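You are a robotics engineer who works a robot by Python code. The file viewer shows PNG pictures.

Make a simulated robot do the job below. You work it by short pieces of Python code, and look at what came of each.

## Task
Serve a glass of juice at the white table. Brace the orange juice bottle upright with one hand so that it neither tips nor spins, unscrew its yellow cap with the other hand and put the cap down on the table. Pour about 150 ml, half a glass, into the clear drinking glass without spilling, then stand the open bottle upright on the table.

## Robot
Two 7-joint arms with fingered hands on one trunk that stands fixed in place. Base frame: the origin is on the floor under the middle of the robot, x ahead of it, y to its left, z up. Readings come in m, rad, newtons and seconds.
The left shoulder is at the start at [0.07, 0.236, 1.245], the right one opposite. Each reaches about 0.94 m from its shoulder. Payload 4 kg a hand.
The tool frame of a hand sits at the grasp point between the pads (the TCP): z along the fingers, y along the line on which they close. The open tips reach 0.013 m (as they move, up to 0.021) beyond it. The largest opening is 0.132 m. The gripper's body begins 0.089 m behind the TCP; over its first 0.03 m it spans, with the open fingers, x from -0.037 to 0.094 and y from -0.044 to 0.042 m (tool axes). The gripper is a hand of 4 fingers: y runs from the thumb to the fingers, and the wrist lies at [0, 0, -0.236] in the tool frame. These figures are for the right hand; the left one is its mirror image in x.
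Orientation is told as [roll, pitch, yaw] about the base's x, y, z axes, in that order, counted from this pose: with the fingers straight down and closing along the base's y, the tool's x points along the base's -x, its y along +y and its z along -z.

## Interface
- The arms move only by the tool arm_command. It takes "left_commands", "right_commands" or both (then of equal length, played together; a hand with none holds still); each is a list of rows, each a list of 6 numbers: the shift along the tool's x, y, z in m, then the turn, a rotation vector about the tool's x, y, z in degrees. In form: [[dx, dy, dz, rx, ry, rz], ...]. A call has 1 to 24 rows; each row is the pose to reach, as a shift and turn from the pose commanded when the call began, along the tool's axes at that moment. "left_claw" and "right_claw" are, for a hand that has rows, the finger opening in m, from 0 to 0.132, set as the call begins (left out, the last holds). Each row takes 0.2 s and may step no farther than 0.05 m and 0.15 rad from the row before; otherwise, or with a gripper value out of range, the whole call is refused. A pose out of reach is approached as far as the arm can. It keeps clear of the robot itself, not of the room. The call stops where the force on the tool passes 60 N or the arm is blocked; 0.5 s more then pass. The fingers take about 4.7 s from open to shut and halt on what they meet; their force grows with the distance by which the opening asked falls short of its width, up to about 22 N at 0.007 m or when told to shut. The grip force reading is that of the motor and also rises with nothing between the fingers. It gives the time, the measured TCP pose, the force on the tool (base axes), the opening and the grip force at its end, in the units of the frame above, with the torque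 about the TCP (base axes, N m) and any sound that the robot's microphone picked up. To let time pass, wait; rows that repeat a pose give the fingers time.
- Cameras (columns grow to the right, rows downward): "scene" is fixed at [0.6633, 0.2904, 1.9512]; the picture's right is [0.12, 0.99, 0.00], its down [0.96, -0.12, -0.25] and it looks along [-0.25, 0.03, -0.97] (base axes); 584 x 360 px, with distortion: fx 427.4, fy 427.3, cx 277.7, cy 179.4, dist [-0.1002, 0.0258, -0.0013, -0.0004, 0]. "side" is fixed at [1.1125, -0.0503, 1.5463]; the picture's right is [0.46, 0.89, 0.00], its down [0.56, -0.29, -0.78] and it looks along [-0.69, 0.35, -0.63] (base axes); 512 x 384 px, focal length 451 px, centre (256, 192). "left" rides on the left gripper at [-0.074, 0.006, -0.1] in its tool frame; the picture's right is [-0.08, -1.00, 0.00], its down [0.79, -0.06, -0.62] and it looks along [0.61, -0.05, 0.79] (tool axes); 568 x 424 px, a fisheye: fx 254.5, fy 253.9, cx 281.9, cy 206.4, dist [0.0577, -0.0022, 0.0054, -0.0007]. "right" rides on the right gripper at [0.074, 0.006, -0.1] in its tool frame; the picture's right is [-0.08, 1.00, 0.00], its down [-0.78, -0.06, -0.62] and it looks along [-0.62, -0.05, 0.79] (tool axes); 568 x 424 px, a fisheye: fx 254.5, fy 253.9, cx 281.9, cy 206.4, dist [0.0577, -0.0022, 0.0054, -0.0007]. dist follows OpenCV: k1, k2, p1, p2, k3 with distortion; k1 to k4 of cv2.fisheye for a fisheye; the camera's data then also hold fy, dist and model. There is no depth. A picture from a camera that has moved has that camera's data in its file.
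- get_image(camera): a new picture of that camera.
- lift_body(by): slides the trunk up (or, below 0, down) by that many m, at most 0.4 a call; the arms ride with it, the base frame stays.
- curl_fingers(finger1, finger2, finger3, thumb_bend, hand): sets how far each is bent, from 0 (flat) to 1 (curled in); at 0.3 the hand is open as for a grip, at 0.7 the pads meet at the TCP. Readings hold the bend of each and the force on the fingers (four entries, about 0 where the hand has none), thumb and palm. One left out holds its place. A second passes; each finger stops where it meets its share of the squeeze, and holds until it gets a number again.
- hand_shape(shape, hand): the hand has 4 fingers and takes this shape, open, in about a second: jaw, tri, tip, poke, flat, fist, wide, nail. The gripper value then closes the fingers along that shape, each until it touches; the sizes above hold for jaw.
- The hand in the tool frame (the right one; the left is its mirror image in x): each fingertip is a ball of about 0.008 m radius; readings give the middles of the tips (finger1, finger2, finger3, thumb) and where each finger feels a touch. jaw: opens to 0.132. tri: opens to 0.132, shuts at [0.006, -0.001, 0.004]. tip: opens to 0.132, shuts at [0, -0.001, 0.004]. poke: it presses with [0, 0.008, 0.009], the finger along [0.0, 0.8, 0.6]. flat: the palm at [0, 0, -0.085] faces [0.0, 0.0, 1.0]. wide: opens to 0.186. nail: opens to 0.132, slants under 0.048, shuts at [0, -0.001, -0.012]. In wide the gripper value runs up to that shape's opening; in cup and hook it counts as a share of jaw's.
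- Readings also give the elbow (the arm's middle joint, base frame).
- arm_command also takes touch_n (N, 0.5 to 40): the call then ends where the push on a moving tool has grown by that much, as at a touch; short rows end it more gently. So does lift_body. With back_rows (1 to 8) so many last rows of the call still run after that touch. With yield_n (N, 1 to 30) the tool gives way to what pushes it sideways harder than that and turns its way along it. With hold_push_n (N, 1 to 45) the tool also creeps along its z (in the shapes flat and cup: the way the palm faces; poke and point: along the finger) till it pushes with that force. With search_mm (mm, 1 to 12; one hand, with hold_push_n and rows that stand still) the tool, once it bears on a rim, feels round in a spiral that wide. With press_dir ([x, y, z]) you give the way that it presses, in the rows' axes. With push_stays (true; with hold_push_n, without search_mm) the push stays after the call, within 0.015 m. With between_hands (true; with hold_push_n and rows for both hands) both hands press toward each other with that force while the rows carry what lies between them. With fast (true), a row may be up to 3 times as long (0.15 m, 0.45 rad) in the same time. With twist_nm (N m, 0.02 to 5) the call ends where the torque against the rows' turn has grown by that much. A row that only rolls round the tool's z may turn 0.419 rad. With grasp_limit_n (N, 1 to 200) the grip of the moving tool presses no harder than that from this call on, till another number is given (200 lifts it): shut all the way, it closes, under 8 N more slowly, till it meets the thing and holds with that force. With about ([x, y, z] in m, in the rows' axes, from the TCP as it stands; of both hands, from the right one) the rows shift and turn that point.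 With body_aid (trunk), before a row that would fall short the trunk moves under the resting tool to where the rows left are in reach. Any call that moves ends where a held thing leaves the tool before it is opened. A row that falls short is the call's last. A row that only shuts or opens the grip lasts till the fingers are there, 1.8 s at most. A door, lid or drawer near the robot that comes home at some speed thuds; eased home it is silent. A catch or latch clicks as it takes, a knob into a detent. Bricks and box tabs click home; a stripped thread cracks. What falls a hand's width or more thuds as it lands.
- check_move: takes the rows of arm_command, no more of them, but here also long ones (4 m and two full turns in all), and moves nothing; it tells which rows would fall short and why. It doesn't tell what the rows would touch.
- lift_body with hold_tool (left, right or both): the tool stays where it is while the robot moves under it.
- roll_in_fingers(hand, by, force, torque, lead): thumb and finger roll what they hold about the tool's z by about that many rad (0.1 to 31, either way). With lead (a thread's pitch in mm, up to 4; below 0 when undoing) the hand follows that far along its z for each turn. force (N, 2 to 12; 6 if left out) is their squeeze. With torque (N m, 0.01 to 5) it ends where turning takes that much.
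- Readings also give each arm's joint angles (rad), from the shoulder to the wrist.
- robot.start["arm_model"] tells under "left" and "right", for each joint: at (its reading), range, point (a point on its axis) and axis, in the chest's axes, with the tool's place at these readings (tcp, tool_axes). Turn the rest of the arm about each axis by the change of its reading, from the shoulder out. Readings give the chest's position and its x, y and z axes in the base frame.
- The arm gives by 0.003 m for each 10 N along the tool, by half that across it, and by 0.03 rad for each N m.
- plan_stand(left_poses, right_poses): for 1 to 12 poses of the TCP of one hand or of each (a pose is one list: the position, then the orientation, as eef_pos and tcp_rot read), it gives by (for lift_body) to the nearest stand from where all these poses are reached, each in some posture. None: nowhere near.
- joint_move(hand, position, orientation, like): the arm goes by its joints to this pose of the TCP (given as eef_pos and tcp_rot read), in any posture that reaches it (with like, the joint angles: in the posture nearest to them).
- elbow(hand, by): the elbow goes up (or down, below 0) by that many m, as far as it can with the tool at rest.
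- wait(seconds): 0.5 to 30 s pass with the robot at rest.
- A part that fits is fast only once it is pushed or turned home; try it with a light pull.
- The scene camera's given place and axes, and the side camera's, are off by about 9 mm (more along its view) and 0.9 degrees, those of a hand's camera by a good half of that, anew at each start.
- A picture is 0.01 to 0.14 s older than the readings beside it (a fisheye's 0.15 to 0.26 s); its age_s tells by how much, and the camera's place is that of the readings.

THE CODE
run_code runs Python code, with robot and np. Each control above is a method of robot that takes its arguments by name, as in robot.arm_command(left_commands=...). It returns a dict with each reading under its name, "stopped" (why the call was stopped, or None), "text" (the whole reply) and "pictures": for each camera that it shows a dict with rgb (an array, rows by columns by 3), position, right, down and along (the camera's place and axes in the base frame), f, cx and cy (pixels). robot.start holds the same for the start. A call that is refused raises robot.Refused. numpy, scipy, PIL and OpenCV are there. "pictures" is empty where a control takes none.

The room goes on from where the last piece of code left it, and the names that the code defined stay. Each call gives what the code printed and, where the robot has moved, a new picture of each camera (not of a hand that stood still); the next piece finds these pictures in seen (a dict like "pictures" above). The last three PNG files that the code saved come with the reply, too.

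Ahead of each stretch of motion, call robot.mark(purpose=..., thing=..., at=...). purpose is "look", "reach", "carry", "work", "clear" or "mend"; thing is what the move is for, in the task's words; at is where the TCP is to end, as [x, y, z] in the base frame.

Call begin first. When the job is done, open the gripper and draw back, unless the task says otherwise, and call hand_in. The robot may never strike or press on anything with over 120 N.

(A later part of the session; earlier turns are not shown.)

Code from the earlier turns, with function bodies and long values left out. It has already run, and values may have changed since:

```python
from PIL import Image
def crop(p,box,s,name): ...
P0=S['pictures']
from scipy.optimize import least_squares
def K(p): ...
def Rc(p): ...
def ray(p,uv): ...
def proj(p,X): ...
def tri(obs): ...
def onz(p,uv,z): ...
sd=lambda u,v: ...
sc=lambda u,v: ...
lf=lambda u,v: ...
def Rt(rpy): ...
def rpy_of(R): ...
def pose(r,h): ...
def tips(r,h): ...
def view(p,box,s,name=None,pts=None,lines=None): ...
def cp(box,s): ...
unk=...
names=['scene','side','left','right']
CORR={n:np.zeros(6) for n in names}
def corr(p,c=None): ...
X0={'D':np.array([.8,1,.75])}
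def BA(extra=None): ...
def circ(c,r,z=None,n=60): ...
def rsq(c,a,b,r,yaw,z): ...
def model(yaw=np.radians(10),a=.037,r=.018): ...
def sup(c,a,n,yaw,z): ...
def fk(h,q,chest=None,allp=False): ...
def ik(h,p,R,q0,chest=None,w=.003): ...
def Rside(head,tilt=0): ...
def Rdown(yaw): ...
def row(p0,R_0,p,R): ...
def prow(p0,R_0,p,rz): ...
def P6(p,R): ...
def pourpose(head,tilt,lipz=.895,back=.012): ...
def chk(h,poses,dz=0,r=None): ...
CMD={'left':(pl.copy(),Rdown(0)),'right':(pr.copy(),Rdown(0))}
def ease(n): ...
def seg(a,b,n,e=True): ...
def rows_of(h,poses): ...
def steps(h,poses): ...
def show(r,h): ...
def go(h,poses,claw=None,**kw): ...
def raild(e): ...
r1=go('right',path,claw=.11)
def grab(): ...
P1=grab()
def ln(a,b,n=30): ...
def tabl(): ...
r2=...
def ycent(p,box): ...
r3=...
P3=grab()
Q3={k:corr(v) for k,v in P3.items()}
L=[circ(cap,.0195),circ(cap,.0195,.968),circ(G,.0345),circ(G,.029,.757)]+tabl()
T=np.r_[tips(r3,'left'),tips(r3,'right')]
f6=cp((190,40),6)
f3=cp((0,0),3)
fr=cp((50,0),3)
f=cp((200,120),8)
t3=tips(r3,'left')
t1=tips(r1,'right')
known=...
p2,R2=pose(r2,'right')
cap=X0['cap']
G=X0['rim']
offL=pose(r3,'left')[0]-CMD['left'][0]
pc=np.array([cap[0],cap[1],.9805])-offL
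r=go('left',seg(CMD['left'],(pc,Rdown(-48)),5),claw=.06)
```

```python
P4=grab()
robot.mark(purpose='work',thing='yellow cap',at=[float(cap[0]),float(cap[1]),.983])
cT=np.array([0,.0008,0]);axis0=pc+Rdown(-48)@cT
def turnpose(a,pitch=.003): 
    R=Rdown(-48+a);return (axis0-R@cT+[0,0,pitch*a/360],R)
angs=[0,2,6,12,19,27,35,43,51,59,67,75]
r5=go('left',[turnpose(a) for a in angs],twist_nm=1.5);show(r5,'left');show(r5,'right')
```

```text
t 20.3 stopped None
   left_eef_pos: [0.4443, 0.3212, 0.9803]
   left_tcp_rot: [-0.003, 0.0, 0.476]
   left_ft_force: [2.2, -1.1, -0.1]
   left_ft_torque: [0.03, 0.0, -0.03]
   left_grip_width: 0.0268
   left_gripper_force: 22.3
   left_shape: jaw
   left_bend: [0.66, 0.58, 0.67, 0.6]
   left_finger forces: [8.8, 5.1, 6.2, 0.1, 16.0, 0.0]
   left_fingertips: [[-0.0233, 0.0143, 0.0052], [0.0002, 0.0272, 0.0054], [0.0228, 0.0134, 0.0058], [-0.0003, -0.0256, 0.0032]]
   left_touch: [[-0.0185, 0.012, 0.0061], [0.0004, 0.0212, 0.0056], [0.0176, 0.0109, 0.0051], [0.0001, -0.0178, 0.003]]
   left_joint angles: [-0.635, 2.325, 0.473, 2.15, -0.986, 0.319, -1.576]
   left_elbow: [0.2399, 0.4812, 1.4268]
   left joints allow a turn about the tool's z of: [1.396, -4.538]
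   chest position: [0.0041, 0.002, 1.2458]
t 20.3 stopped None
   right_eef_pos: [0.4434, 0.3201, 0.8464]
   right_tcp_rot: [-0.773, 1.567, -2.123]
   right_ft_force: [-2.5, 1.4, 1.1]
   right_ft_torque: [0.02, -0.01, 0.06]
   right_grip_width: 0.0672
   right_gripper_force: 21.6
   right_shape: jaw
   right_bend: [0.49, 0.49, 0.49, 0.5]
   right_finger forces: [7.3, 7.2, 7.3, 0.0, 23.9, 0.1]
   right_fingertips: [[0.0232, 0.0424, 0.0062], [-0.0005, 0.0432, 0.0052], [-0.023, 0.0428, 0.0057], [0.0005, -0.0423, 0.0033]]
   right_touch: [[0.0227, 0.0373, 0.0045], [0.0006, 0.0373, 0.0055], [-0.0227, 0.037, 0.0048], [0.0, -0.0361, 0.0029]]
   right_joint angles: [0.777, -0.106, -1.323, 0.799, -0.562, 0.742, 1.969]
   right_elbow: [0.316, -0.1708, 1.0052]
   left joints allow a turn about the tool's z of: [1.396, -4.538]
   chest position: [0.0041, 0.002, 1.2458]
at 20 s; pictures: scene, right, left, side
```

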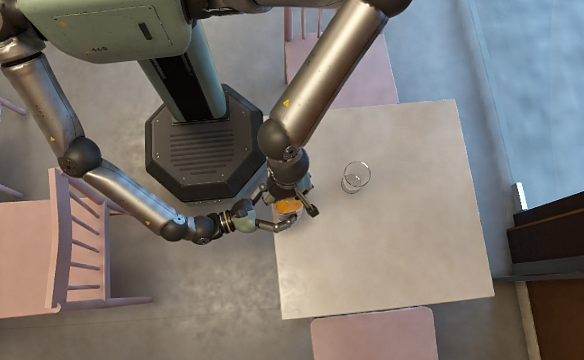

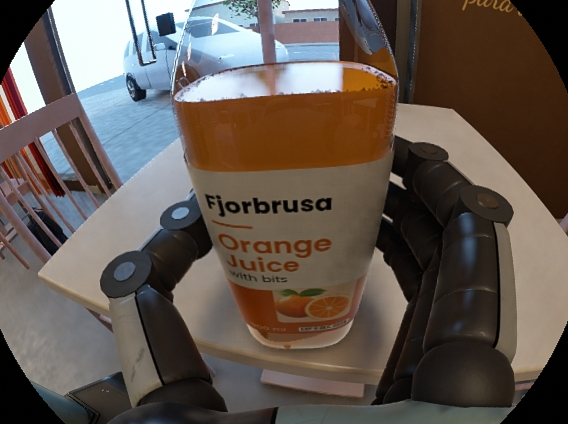

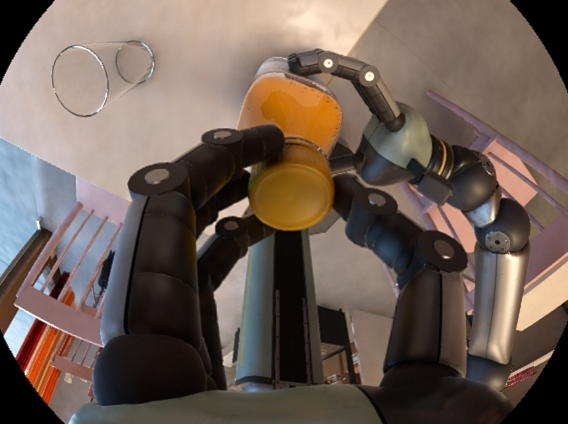

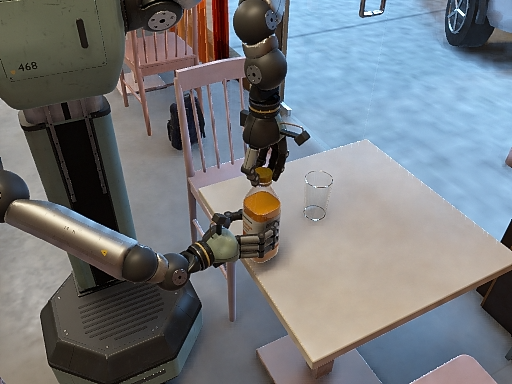

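```python
P5=grab()
axis0=axis0+[.0006,-.0003,0]
try:
    r6=go('left',[turnpose(a) for a in np.linspace(75,328,19)[1:]],twist_nm=1.0)
except robot.Refused as e:
    print('refused',e)
    r6=go('left',[turnpose(a) for a in np.linspace(75,200,16)[1:]],twist_nm=1.0);print(r6['left_ft_force'],r6['right_ft_force'],r6['stopped'])
    if not r6['stopped'] and np.linalg.norm(r6['left_ft_force'])<7:
        r6=go('left',[turnpose(a) for a in np.linspace(200,328,17)[1:]],twist_nm=1.0)
show(r6,'left');show(r6,'right')
```

```text
t 24.4 stopped None
   left_eef_pos: [0.4432, 0.3204, 0.9824]
   left_tcp_rot: [-0.004, -0.003, -1.395]
   left_ft_force: [0.1, 0.6, 0.1]
   left_ft_torque: [0.0, -0.04, -0.01]
   left_grip_width: 0.0271
   left_gripper_force: 15.5
   left_shape: jaw
   left_bend: [0.66, 0.58, 0.67, 0.6]
   left_finger forces: [10.1, 7.4, 9.3, 0.1, 19.4, 0.0]
   left_fingertips: [[-0.0233, 0.0143, 0.0052], [-0.0002, 0.0281, 0.0054], [0.0228, 0.0134, 0.0058], [-0.0002, -0.0244, 0.0031]]
   left_touch: [[-0.0176, 0.0116, 0.0049], [0.0001, 0.0215, 0.0049], [0.0184, 0.0111, 0.0047], [0.0004, -0.0185, 0.0032]]
   left_joint angles: [-0.777, 2.194, 0.717, 2.133, -1.203, 0.279, 2.789]
   left_elbow: [0.2401, 0.5064, 1.3839]
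   left joints allow a turn about the tool's z of: [5.76, -0.175]
   chest position: [0.0024, 0.0021, 1.2451]
t 24.4 stopped None
   right_eef_pos: [0.4443, 0.3196, 0.8463]
   right_tcp_rot: [-0.855, 1.567, -2.207]
   right_ft_force: [-0.3, -0.3, 0.1]
   right_ft_torque: [0.0, 0.03, 0.04]
   right_grip_width: 0.0672
   right_gripper_force: 22.3
   right_shape: jaw
   right_bend: [0.49, 0.49, 0.49, 0.5]
   right_finger forces: [7.9, 7.5, 7.3, 0.0, 23.0, 0.0]
   right_fingertips: [[0.0232, 0.0424, 0.0062], [-0.0005, 0.0432, 0.0052], [-0.023, 0.0428, 0.0057], [0.0005, -0.0423, 0.0033]]
   right_touch: [[0.0235, 0.0369, 0.0053], [0.0001, 0.0376, 0.0048], [-0.0236, 0.0362, 0.0046], [0.0007, -0.0363, 0.0034]]
   right_joint angles: [0.777, -0.103, -1.319, 0.805, -0.564, 0.738, 1.97]
   right_elbow: [0.3156, -0.172, 1.0026]
   left joints allow a turn about the tool's z of: [5.76, -0.175]
   chest position: [0.0024, 0.0021, 1.2451]
at 24 s; pictures: scene, right, left, side
```

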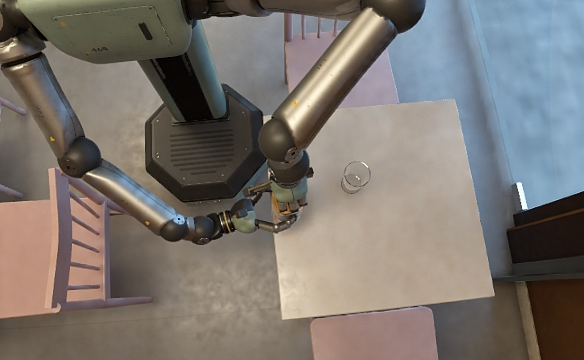

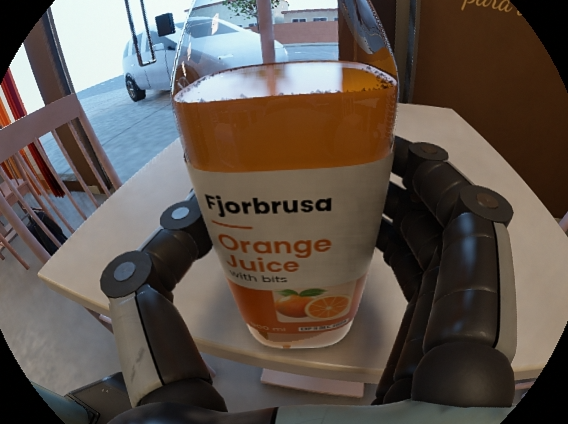

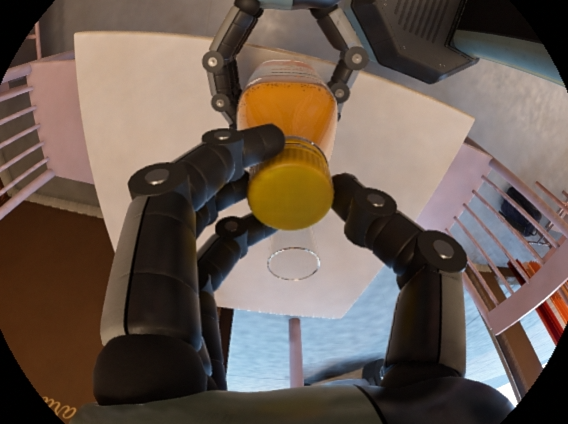

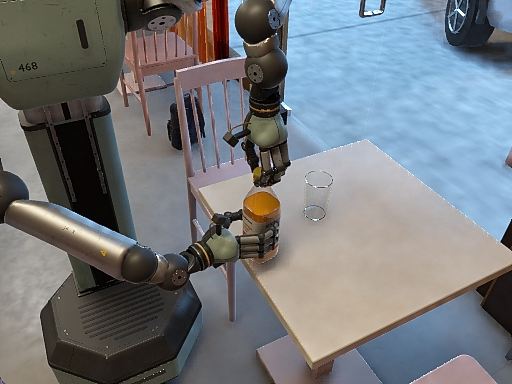

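```python
P6=grab()
top=CMD['left']
r7=go('left',[(top[0]+[0,0,d],top[1]) for d in(.001,.002,.003,.004,.005,.007,.010,.014,.019,.024)],touch_n=3);show(r7,'left');show(r7,'right')
```

```text
t 26.8 stopped None
   left_eef_pos: [0.4431, 0.3203, 1.0064]
   left_tcp_rot: [-0.002, -0.003, -1.401]
   left_ft_force: [-0.7, 0.4, -0.3]
   left_ft_torque: [0.01, 0.0, -0.02]
   left_grip_width: 0.0264
   left_gripper_force: 15.7
   left_shape: jaw
   left_bend: [0.66, 0.58, 0.67, 0.61]
   left_finger forces: [7.9, 5.1, 6.9, 0.1, 13.3, 0.0]
   left_fingertips: [[-0.0233, 0.0143, 0.0052], [-0.0002, 0.0281, 0.0054], [0.0228, 0.0134, 0.0058], [-0.0002, -0.0251, 0.003]]
   left_touch: [[-0.018, 0.0123, 0.0052], [-0.0003, 0.0217, 0.0052], [0.0177, 0.0104, 0.0048], [0.0002, -0.0187, 0.0027]]
   left_joint angles: [-0.721, 2.197, 0.728, 2.133, -1.239, 0.333, 2.782]
   left_elbow: [0.2334, 0.5059, 1.3962]
   left joints allow a turn about the tool's z of: [5.76, -0.175]
   chest position: [0.0024, 0.0019, 1.2451]
t 26.8 stopped None
   right_eef_pos: [0.4443, 0.3196, 0.8463]
   right_tcp_rot: [-0.925, 1.567, -2.278]
   right_ft_force: [-0.9, 0.7, 0.6]
   right_ft_torque: [0.0, 0.01, 0.04]
   right_grip_width: 0.0672
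   right_gripper_force: 21.9
   right_shape: jaw
   right_bend: [0.49, 0.49, 0.49, 0.5]
   right_finger forces: [7.9, 7.7, 7.3, 0.0, 22.9, 0.1]
   right_fingertips: [[0.0232, 0.0424, 0.0062], [-0.0005, 0.0432, 0.0052], [-0.023, 0.0428, 0.0057], [0.0005, -0.0423, 0.0033]]
   right_touch: [[0.0223, 0.0369, 0.0052], [-0.0004, 0.0366, 0.0047], [-0.0228, 0.0371, 0.0058], [0.0003, -0.0356, 0.0031]]
   right_joint angles: [0.777, -0.103, -1.319, 0.805, -0.564, 0.738, 1.97]
   right_elbow: [0.3156, -0.172, 1.0026]
   left joints allow a turn about the tool's z of: [5.76, -0.175]
   chest position: [0.0024, 0.0019, 1.2451]
at 27 s; pictures: scene, right, left, side
```

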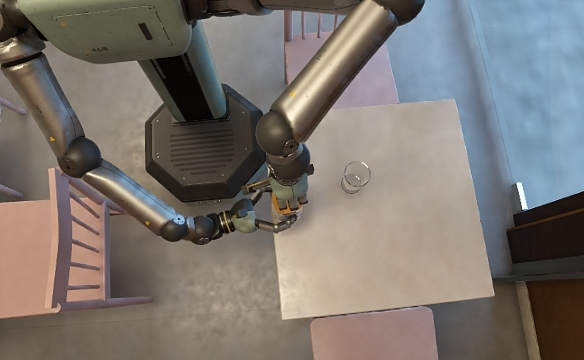

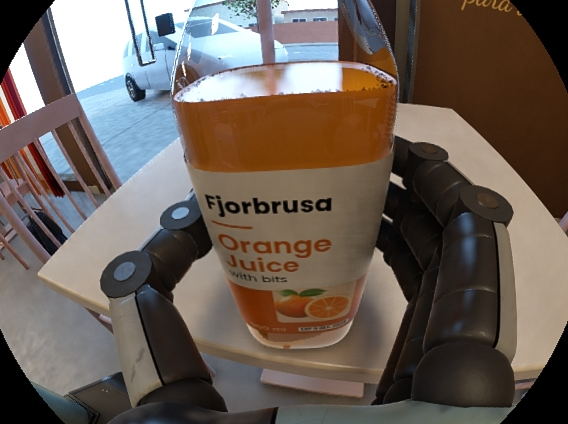

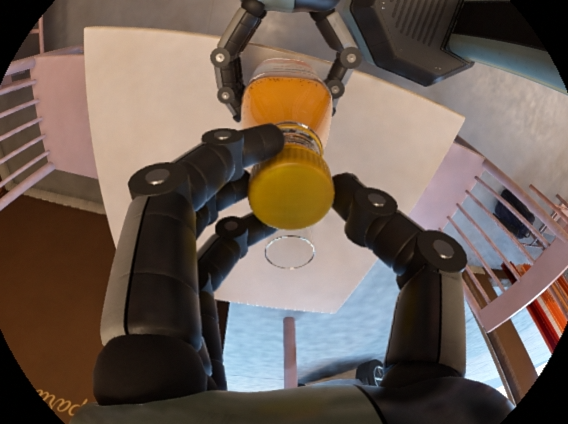

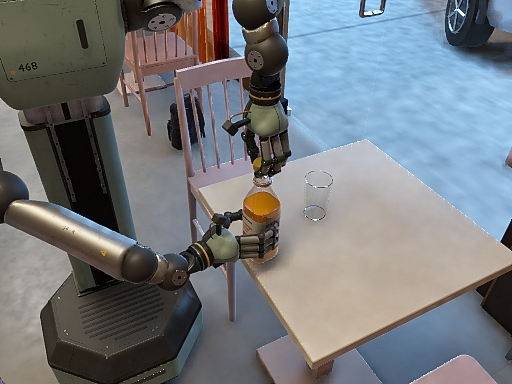

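```python
P7=grab()
def bez(P,t):
    P=[np.array(p,float) for p in P]
    while len(P)>1: P=[a+(b-a)*t for a,b in zip(P,P[1:])]
    return P[0]
p0=CMD['left'][0];dest=np.array([.432,.685,.778])
path=[(bez([p0,p0+[0,.05,.04],[dest[0],dest[1],1.05],dest],t),Rdown(280-205*min(1,t*1.03))) for t in ease(22)]
print(steps('left',path));print(np.array([p for p,R in path])[::2])
c=robot.check_move(left_commands=rows_of('left',path+[(dest-[0,0,.02],Rdown(75))]))['text'];print(c)
if c.startswith('every'):
    robot.mark(purpose='carry',thing='yellow cap',at=[.432,.685,.764])
    r8=go('left',path);show(r8,'left')
```

```text
(np.float64(0.033488736068460846), 0.22980977114473422)
[[0.445  0.3253 1.0076]
 [0.4448 0.3375 1.0137]
 [0.4442 0.3629 1.0209]
 [0.4428 0.4044 1.0254]
 [0.4409 0.4599 1.0229]
 [0.4385 0.5226 1.0089]
 [0.4361 0.5831 0.9805]
 [0.4342 0.6321 0.9379]
 [0.4328 0.6645 0.8857]
 [0.4322 0.6803 0.8326]
 [0.432  0.6848 0.7907]]
left hand would fall short: row 22, 23 (row 22: joint 1 at its end (1 is at the shoulder); short by 0.005 m and 0.0 rad; another posture of the arm reaches the last pose; with body_aid the robot looks for a place from which the rows are in reach)
left fingertips at the last pose, as now bent (base frame): [[0.423, 0.709, 0.754], [0.403, 0.69, 0.754], [0.412, 0.664, 0.754], [0.455, 0.677, 0.756]]
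at 27 s; pictures: scene, side
```

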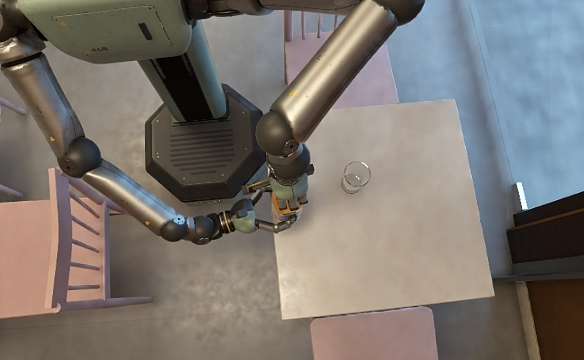

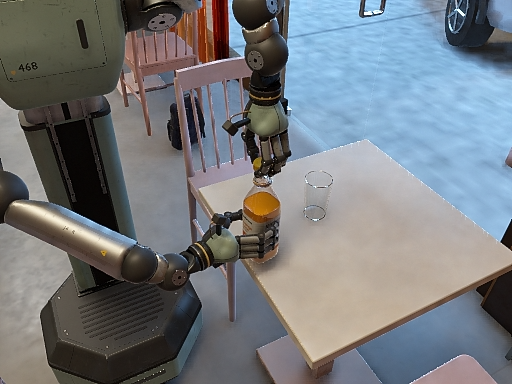

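```python
def cappath(x,y):
    dest=np.array([x,y,.778]);az=np.degrees(np.arctan2(y-G[1],x-G[0]))
    return [(bez([p0,p0+[0,.05,.04],[x,y,1.05],dest],t),Rdown(280-(280-az)*min(1,t*1.03))) for t in ease(21)],az
for x,y in[(.39,.69),(.39,.66),(.35,.68),(.35,.66),(.31,.67),(.28,.64),(.25,.61),(.33,.72)]:
    path,az=cappath(x,y);e=path[-1]
    print(x,y,round(az),robot.check_move(left_commands=rows_of('left',path+[(e[0]-[0,0,.02],e[1]),(e[0]-[0,0,.04],e[1]),(e[0]+[0,0,.1],e[1])]))['text'].split('\n')[0][:150])
```

```text
0.39 0.69 90 left hand would fall short: row 23 (row 23: joint 1 at its end (1 is at the shoulder); short by 0.019 m and 0.0 rad; another posture of the arm reache
0.39 0.66 89 left hand would fall short: row 23 (row 23: joint 1 at its end (1 is at the shoulder); short by 0.006 m and 0.0 rad; another posture of the arm reache
0.35 0.68 103 every row is in reach
0.35 0.66 105 every row is in reach
0.31 0.67 117 every row is in reach
0.28 0.64 131 every row is in reach
0.25 0.61 145 every row is in reach
0.33 0.72 106 every row is in reach
at 27 s; pictures: scene, side
```

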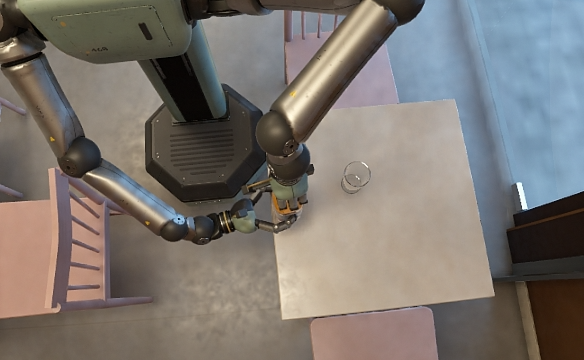

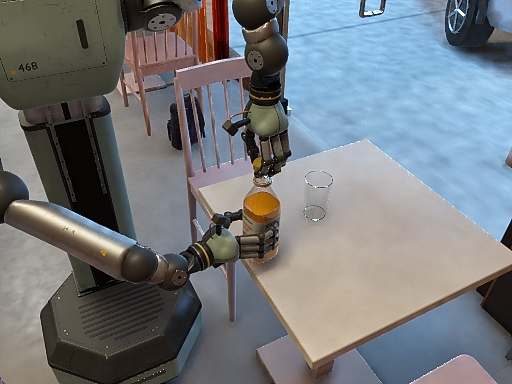

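```python
path,az=cappath(.35,.68);print(steps('left',path))
robot.mark(purpose='carry',thing='yellow cap',at=[.35,.68,.764])
r8=go('left',path);show(r8,'left')
if not r8['stopped']:
    e=CMD['left']
    r9=go('left',[(e[0]-[0,0,d],e[1]) for d in(.004,.007,.009,.0105,.012,.013,.014,.015,.016,.017,.018,.019,.02,.021)],touch_n=2);show(r9,'left')
```

```text
(np.float64(0.03584064270057059), 0.20806449570413313)
Traceback (most recent call last):
  File "code24", line 4, in <module>
    r8=go('left',path);show(r8,'left')
  File "code11", line 29, in go
    r=robot.arm_command(**a,**kw);LAST[0]=r
Refused: row 5 steps farther than a row can; nothing moved
at 27 s; pictures: scene, side
```

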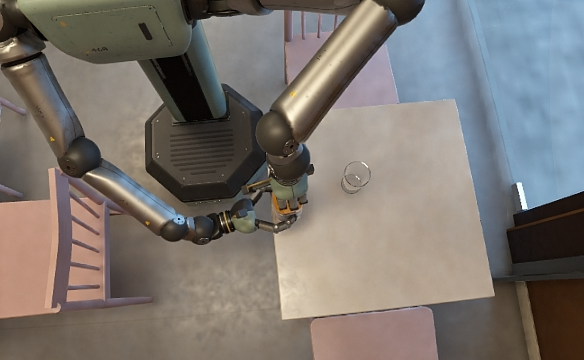

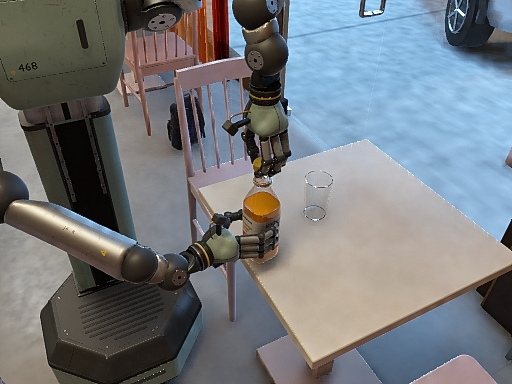

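```python
dest=np.array([.35,.68,.778]);w=np.ones(24);w[[0,-1]]=.35;w[[1,-2]]=.7;u=np.cumsum(w)/w.sum()
path=[(bez([p0,p0+[0,.05,.04],[dest[0],dest[1],1.05],dest],t),Rdown(280-177*s_)) for t,s_ in zip(ease(24),u)];print(steps('left',path))
robot.mark(purpose='carry',thing='yellow cap',at=[.35,.68,.764])
r8=go('left',path);show(r8,'left')
if not r8['stopped']:
    e=CMD['left']
    r9=go('left',[(e[0]-[0,0,d],e[1]) for d in(.004,.007,.009,.0105,.012,.013,.014,.015,.016,.017,.018,.019,.02,.021)],touch_n=2);show(r9,'left')
```

```text
(np.float64(0.031345768407629725), 0.13978428850814406)
t 32.7 stopped None
   left_eef_pos: [0.3477, 0.6786, 0.7781]
   left_tcp_rot: [0.003, 0.002, 1.798]
   left_ft_force: [0.6, 0.1, 0.0]
   left_ft_torque: [0.0, 0.0, -0.04]
   left_grip_width: 0.027
   left_gripper_force: 15.4
   left_shape: jaw
   left_bend: [0.66, 0.58, 0.67, 0.6]
   left_finger forces: [8.2, 5.7, 6.6, 0.1, 13.5, 0.0]
   left_fingertips: [[-0.0233, 0.0143, 0.0052], [-0.0002, 0.0281, 0.0054], [0.0228, 0.0134, 0.0058], [-0.0002, -0.0251, 0.003]]
   left_touch: [[-0.0182, 0.0118, 0.0051], [-0.0001, 0.0217, 0.0042], [0.0185, 0.0098, 0.0046], [-0.0002, -0.0181, 0.0033]]
   left_joint angles: [-0.801, 1.895, -0.155, 1.417, -0.616, 0.349, -1.197]
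   left_elbow: [0.1658, 0.5682, 1.2972]
   left joints allow a turn about the tool's z of: [2.443, -4.363]
   chest position: [0.0039, 0.0037, 1.2455]
t 35.4 stopped stopped in row 11 (left hand): the force on the tool changed by as much as was asked; the commanded pose now lies on the row's line, as far along as the tool got
   left_eef_pos: [0.3493, 0.6797, 0.7632]
   left_tcp_rot: [0.003, 0.002, 1.798]
   left_ft_force: [-0.5, -0.1, 0.1]
   left_ft_torque: [0.01, 0.02, -0.05]
   left_grip_width: 0.0276
   left_gripper_force: 18.6
   left_shape: jaw
   left_bend: [0.66, 0.59, 0.68, 0.6]
   left_finger forces: [8.9, 6.7, 7.8, 0.0, 16.2, 0.1]
   left_fingertips: [[-0.0233, 0.0143, 0.0052], [0.0002, 0.0263, 0.0049], [0.0231, 0.0128, 0.0033], [-0.0007, -0.0245, 0.0037]]
   left_touch: [[-0.0184, 0.0121, 0.0044], [-0.0008, 0.0214, 0.0041], [0.0179, 0.0104, 0.005], [0.0005, -0.0181, 0.0025]]
   left_joint angles: [-0.908, 1.895, -0.087, 1.391, -0.578, 0.351, -1.183]
   left_elbow: [0.1759, 0.5656, 1.286]
   left joints allow a turn about the tool's z of: [2.269, -4.363]
   chest position: [0.004, 0.0037, 1.2454]
   stopped in row 11 (left hand): the force on the tool changed by as much as was asked; the commanded pose now lies on the row's line, as far along as the tool got
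at 35 s; pictures: scene, left, side
```

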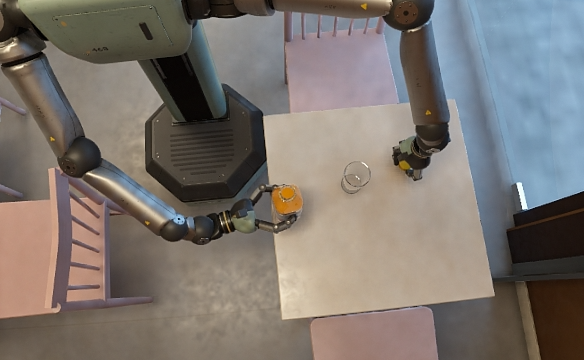

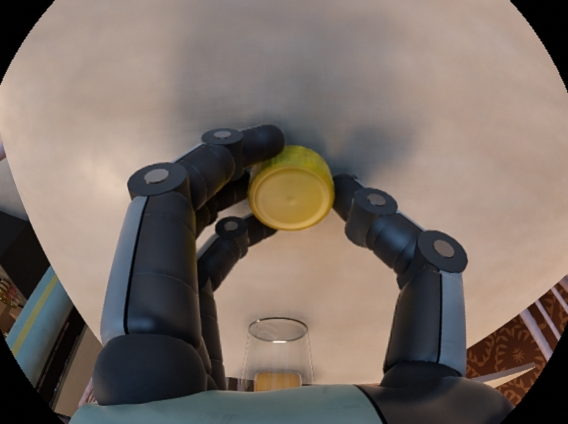

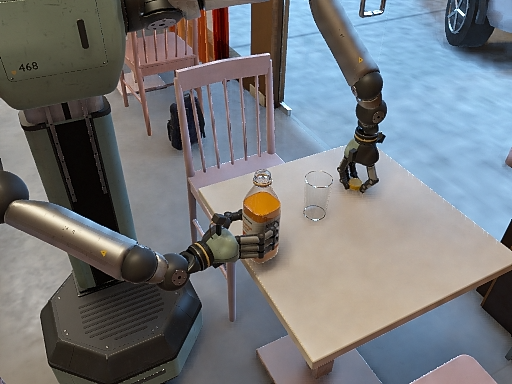

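```python
P9=grab()
e=CMD['left'];vw=np.array([.40,.685,.89])
Rs=[R for p,R in seg(e,(vw,Rdown(86)),8)]
path=[(bez([e[0],e[0]+[0,0,.09],vw],t),R) for t,R in zip(ease(8),Rs)]
c=robot.check_move(left_commands=rows_of('left',path+[(vw+[0,0,.2],Rdown(86))]))['text'];print(c)
robot.mark(purpose='clear',thing='yellow cap',at=[float(v) for v in vw])
r=go('left',[e],claw=.06);print(r['t'],r['left_grip_width'],r['left_finger forces'])
if max(r['left_finger forces'])<2 and c.startswith('every'):
    r10=go('left',path,claw=.1);show(r10,'left');show(r10,'right')
```

```text
every row is in reach
left fingertips at the last pose, as now bent (base frame): [[0.386, 0.707, 1.086], [0.371, 0.685, 1.087], [0.384, 0.661, 1.087], [0.422, 0.681, 1.088]]
37.1 0.0642 [0.0, 0.1, 0.7, 0.0, 0.0, 0.1]
t 39.2 stopped None
   left_eef_pos: [0.3987, 0.6843, 0.8912]
   left_tcp_rot: [0.0, -0.001, 1.505]
   left_ft_force: [0.3, 0.2, 0.2]
   left_ft_torque: [0.0, -0.01, -0.01]
   left_grip_width: 0.1006
   left_gripper_force: 0.0
   left_shape: jaw
   left_bend: [0.4, 0.4, 0.4, 0.4]
   left_finger forces: [0.1, 0.0, 0.1, 0.0, 0.0, 0.1]
   left_fingertips: [[-0.023, 0.058, 0.0048], [-0.0003, 0.058, 0.0049], [0.0222, 0.0583, 0.0063], [-0.0007, -0.0592, 0.0036]]
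   left_joint angles: [-0.578, 2.098, -0.297, 1.429, -0.67, 0.543, -1.424]
   left_elbow: [0.183, 0.5395, 1.3668]
   left joints allow a turn about the tool's z of: [2.269, -4.712]
   chest position: [0.0042, 0.0036, 1.2455]
t 39.2 stopped None
   right_eef_pos: [0.4443, 0.3195, 0.8463]
   right_tcp_rot: [-0.923, 1.565, -2.279]
   right_ft_force: [-0.9, 0.5, 1.3]
   right_ft_torque: [-0.02, 0.0, 0.0]
   right_grip_width: 0.0672
   right_gripper_force: 22.1
   right_shape: jaw
   right_bend: [0.49, 0.49, 0.49, 0.5]
   right_finger forces: [7.9, 7.5, 7.3, 0.0, 22.9, 0.0]
   right_fingertips: [[0.0232, 0.0424, 0.0062], [-0.0005, 0.0432, 0.0052], [-0.023, 0.0428, 0.0057], [0.0005, -0.0423, 0.0033]]
   right_touch: [[0.0228, 0.0381, 0.005], [0.0002, 0.0366, 0.0049], [-0.0232, 0.0372, 0.005], [-0.0002, -0.0362, 0.0033]]
   right_joint angles: [0.775, -0.099, -1.318, 0.808, -0.564, 0.737, 1.97]
   right_elbow: [0.3152, -0.1696, 1.0069]
   left joints allow a turn about the tool's z of: [2.269, -4.712]
   chest position: [0.0042, 0.0036, 1.2455]
at 39 s; pictures: scene, left, side
```

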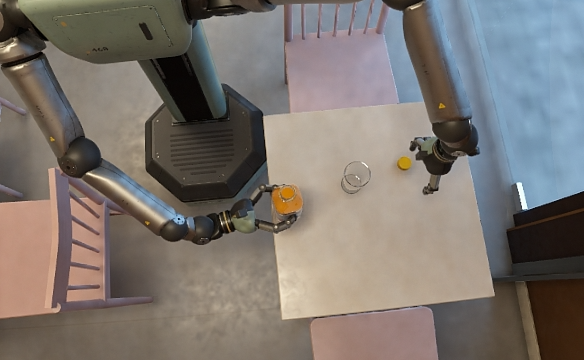

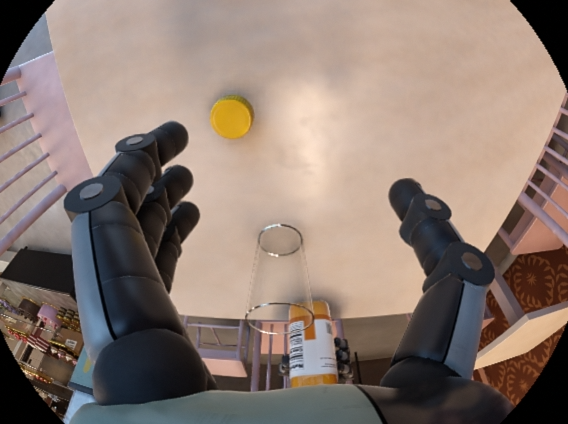

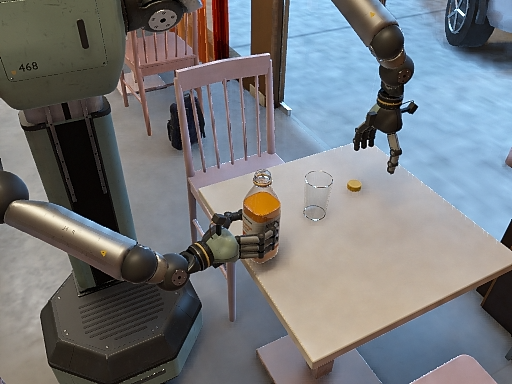

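```python
P10=grab();Q10={k:corr(v) for k,v in P10.items()}
L=[circ(G,.0345),circ(G,.029,.7515)]
a=view(Q10['left'],(230,210,330,345),7,None,None,L);b=view(Q10['left'],(230,210,330,345),7);Image.fromarray(np.c_['1',a,b]).save('a.png')
a=view(corr(P9['left']),(220,300,340,390),6,None,None,L);b=view(P9['left'],(220,300,340,390),6)
c=view(corr(P5['left']),(45,32,165,122),6,None,None,L);d=view(P5['left'],(45,32,165,122),6)
Image.fromarray(np.r_[np.concatenate([a,b],1),np.concatenate([c,d],1)]).save('b.png')
L=[circ(cap,.017,.982)]
a=view(Q10['side'],(237,160,287,210),12,None,None,L);b=view(Q10['side'],(237,160,287,210),12)
c=view(Q10['scene'],(263,175,313,225),12,None,None,L);d=view(Q10['scene'],(263,175,313,225),12)
Image.fromarray(np.r_[np.concatenate([a,b],1),np.concatenate([c,d],1)]).save('c.png')
```

```text
at 39 s; pictures: a.png, b.png, c.png
```

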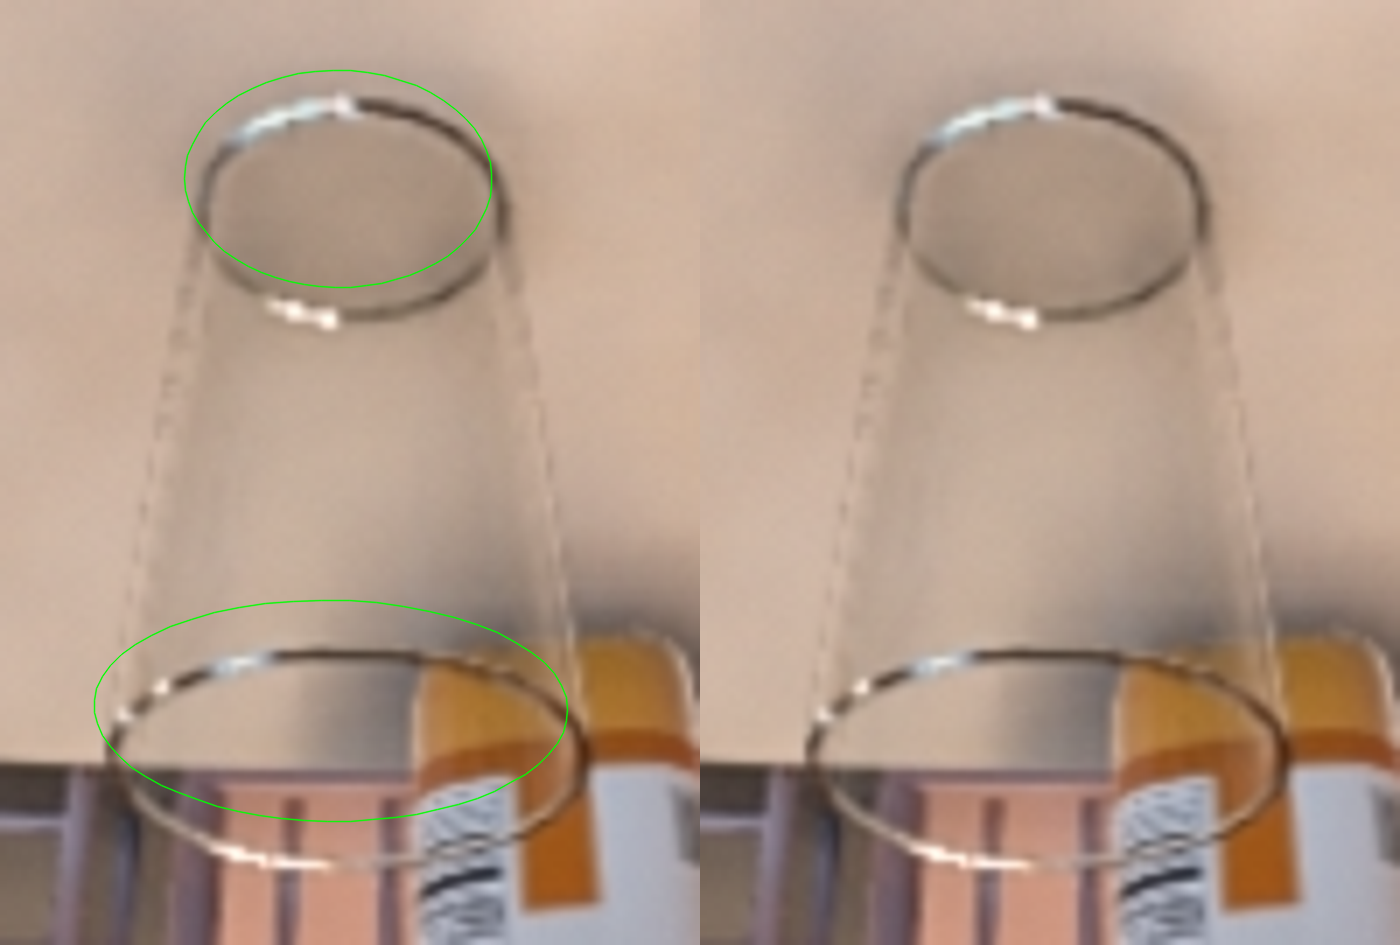

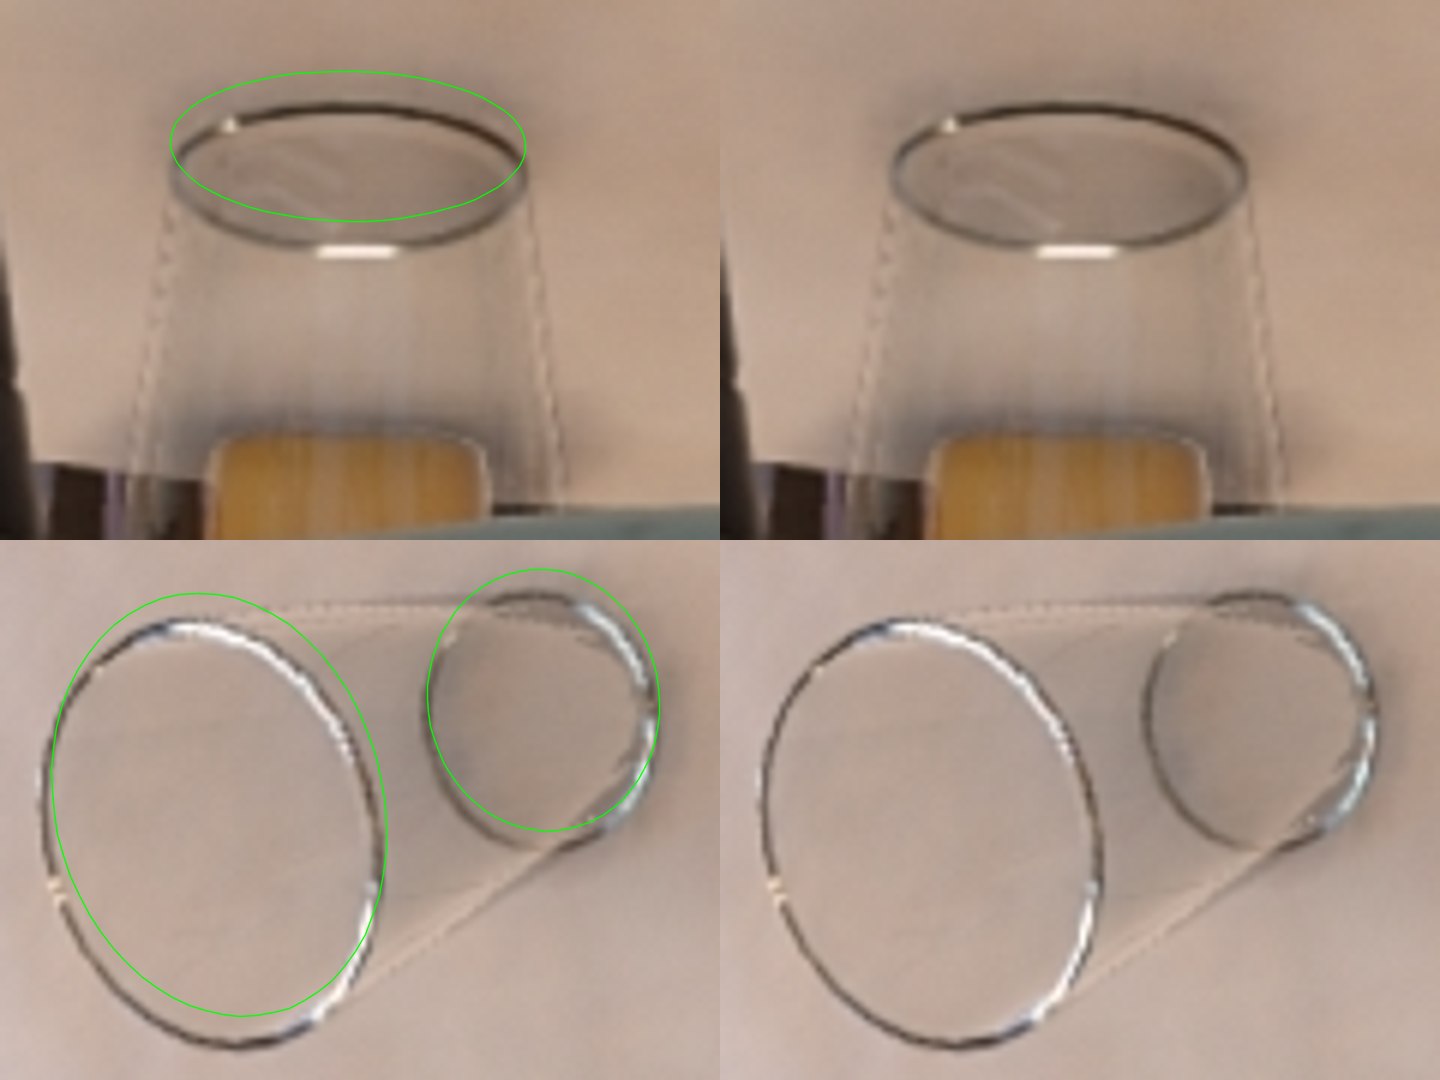

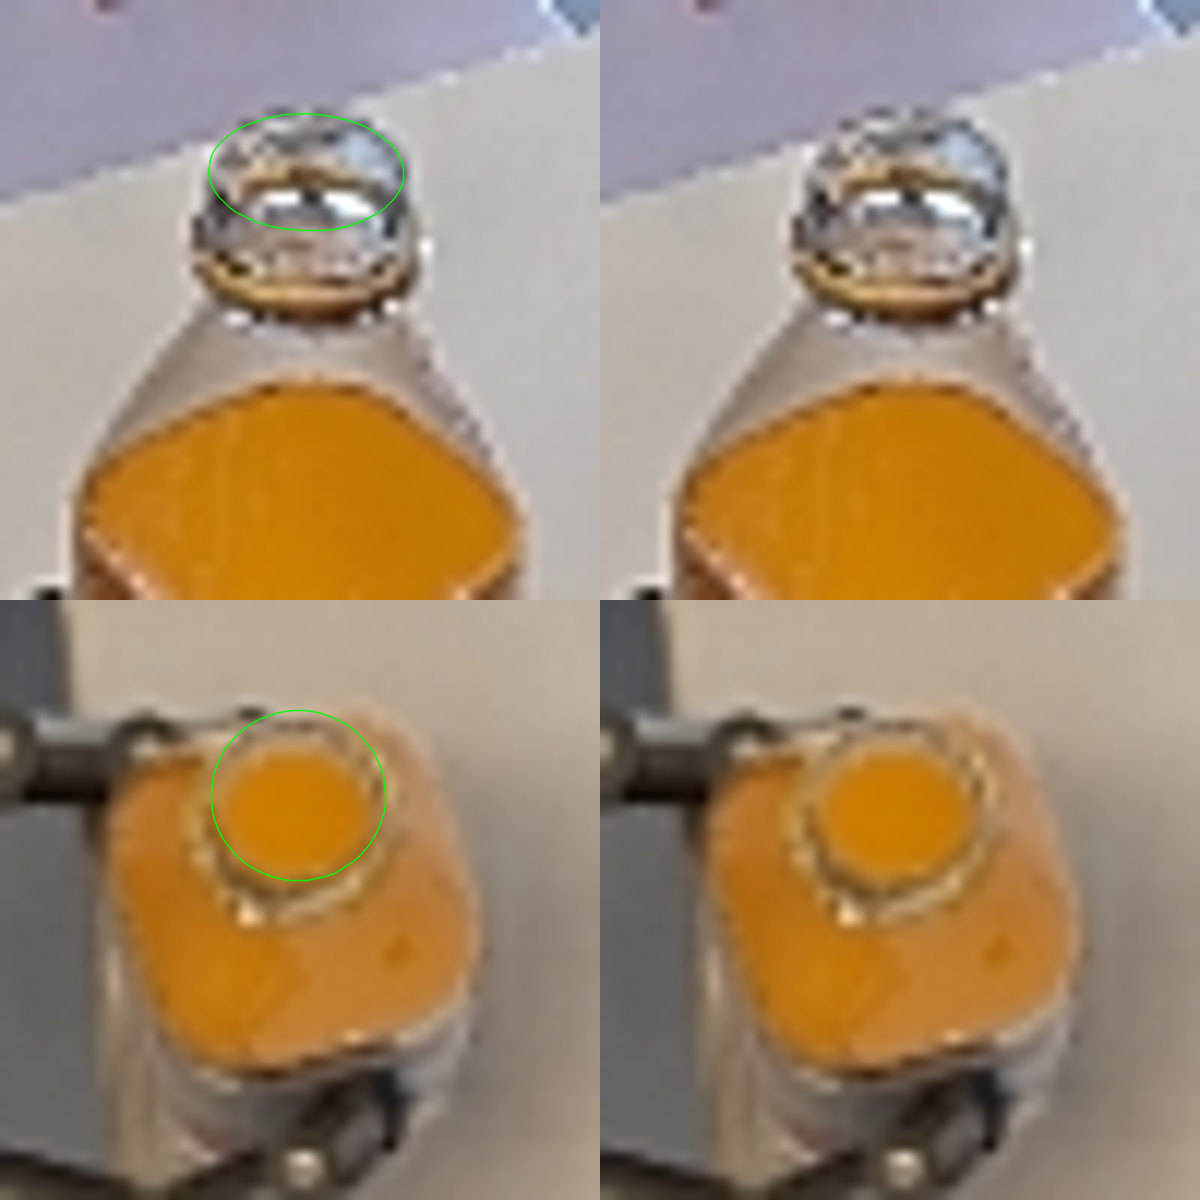

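```python
fA=cp((230,210),7);fB=cp((220,300),6);fC=lambda u,v:cp((45,32),6)(u,v-540)
edge={'rim':[(P10['left'],[fA(*u) for u in[(113,755),(585,765),(345,653),(345,864),(160,687),(240,663),(470,668),(550,708),(235,854),(520,838)]]),
 (P5['left'],[fC(*u) for u in[(43,800),(378,860),(190,626),(238,1046),(95,670),(300,683),(343,748),(55,892),(318,1017)]]),
 (P0['left'],[lf(*u) for u in[(93,166),(291,166),(191,70),(191,263)]]),
 (P0['scene'],[sc(*u) for u in[(626,203),(810,203),(718,113),(718,293)]]),
 (P0['side'],[sd(*u) for u in[(596,200),(791,208),(700,262),(685,147)]])],
'gbot':[(P10['left'],[fA(*u) for u in[(203,212),(504,212),(353,104),(353,319),(265,122),(450,130),(460,291)]]),
 (P9['left'],[fB(*u) for u in[(174,177),(525,177),(350,107),(355,251),(230,125),(480,130)]]),
 (P5['left'],[fC(*u) for u in[(427,715),(651,725),(535,595),(545,851),(600,625),(625,800)]]),
 (P0['scene'],[sc(*u) for u in[(604,272),(744,272),(674,205),(674,340)]]),
 (P0['side'],[sd(*u) for u in[(585,435),(739,443),(668,490),(655,387)]])]}
Rad={'rim':.0348,'gbot':.0287}
# keep only edge points for the glass
for k in('rim','gbot'): unk[k]=[o for o in unk[k] if o[0]['name']!='left']
unk['cap2']=[(P10['left'],(231.0,118.0))]; del unk['cap2']
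def BA2():
    keys=list(unk)
    x0=np.r_[np.concatenate([CORR[n] for n in names]),np.concatenate([X0[k] for k in keys]),Rad['rim'],Rad['gbot']]
    def res(x):
        C={n:x[6*i:6*i+6] for i,n in enumerate(names)}; X={k:x[24+3*i:27+3*i] for i,k in enumerate(keys)};rr={'rim':x[-2],'gbot':x[-1]}
        r=[]
        for n in names:
            m=1 if n in('scene','side') else .55
            r+=list(C[n]/(m*np.array([.006,.006,.01,.011,.011,.011])))
        for p,uv,Xk,sg in known: r+=list((proj(corr(p,C[p['name']]),Xk)[0]-uv)/sg)
        for k in keys:
            for p,uv in unk[k]: r+=list((proj(corr(p,C[p['name']]),X[k])[0]-uv)/(.5 if p['name'] in('scene','side') else 1.))
        for k in edge:
            for p,uvs in edge[k]:
                c=proj(corr(p,C[p['name']]),circ(X[k],rr[k],n=121));a=c[:-1];d=c[1:]-a
                for uv in uvs:
                    i=np.argmin(np.linalg.norm(a+d/2-uv,axis=1));w=np.array(uv)-a[i]
                    r.append((d[i,0]*w[1]-d[i,1]*w[0])/np.linalg.norm(d[i])/(.7 if p['name']!='left' else 1.2))
        r+=[(X[k][2]-X['A'][2])/.001 for k in 'BCD']+[(X['A'][2]-.749)/.002]
        r+=list((X['rim']-X['gbot'])[:2]/.0003)
        r+=list((X['A']+X['D']-X['B']-X['C'])[:2]/.002)+[(X['B']-X['A'])@(X['C']-X['A'])/.002]
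        r+=list((X['cap'][:2]-[.4440,.3218])/.0008)
        return np.array(r)
    s=least_squares(res,x0,x_scale=.01)
    cov=np.sqrt(np.diag(np.linalg.inv(s.jac.T@s.jac)))
    for i,n in enumerate(names): CORR[n]=s.x[6*i:6*i+6]; print(n,CORR[n])
    for i,k in enumerate(keys): X0[k]=s.x[24+3*i:27+3*i]; print(k,X0[k],cov[24+3*i:27+3*i])
    Rad['rim'],Rad['gbot']=s.x[-2:];print(Rad,'rms',np.sqrt(np.mean(s.fun**2)),np.abs(s.fun).max())
BA2();cap=X0['cap'];G=X0['rim']
L=[circ(G,Rad['rim']),circ(X0['gbot'],Rad['gbot'])]
view(corr(P10['left']),(230,210,330,345),7,'a.png',None,L)
a=view(corr(P9['left']),(220,300,340,390),6,None,None,L);c=view(corr(P5['left']),(45,32,165,122),6,None,None,L)
b=view(corr(P6['left']),(235,210,355,300),6,None,None,L);d=view(corr(P7['left']),(235,210,355,300),6,None,None,L)
Image.fromarray(np.r_[np.concatenate([a,b],1),np.concatenate([c,d],1)]).save('b.png')
view(P7['right'],(150,0,420,360),4,'c.png')
```

```text
scene [ 0.0031  0.0003 -0.0044 -0.0035 -0.0224 -0.0185]
side [ 0.0002 -0.006   0.0077 -0.0029  0.0143 -0.0066]
left [-0.0046  0.0026  0.0042 -0.0051 -0.0072  0.0134]
right [-0.0026  0.0015  0.003   0.0011 -0.0011 -0.0044]
cap [0.4442 0.321  0.9844] [0.0005 0.0005 0.0012]
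rim [0.3895 0.5123 0.869 ] [0.0005 0.0006 0.001 ]
gbot [0.3893 0.5124 0.7558] [0.0005 0.0006 0.001 ]
A [0.1508 0.2795 0.7496] [0.0015 0.001  0.0012]
B [0.1544 0.8737 0.7496] [0.0017 0.002  0.0015]
C [0.7457 0.2756 0.7496] [0.0011 0.0011 0.0014]
D [0.7498 0.8702 0.7495] [0.0014 0.0021 0.0015]
{'rim': np.float64(0.034157689512671466), 'gbot': np.float64(0.028525841383142223)} rms 0.6424945255221021 2.211707288992579
at 39 s; pictures: a.png, b.png, c.png
```

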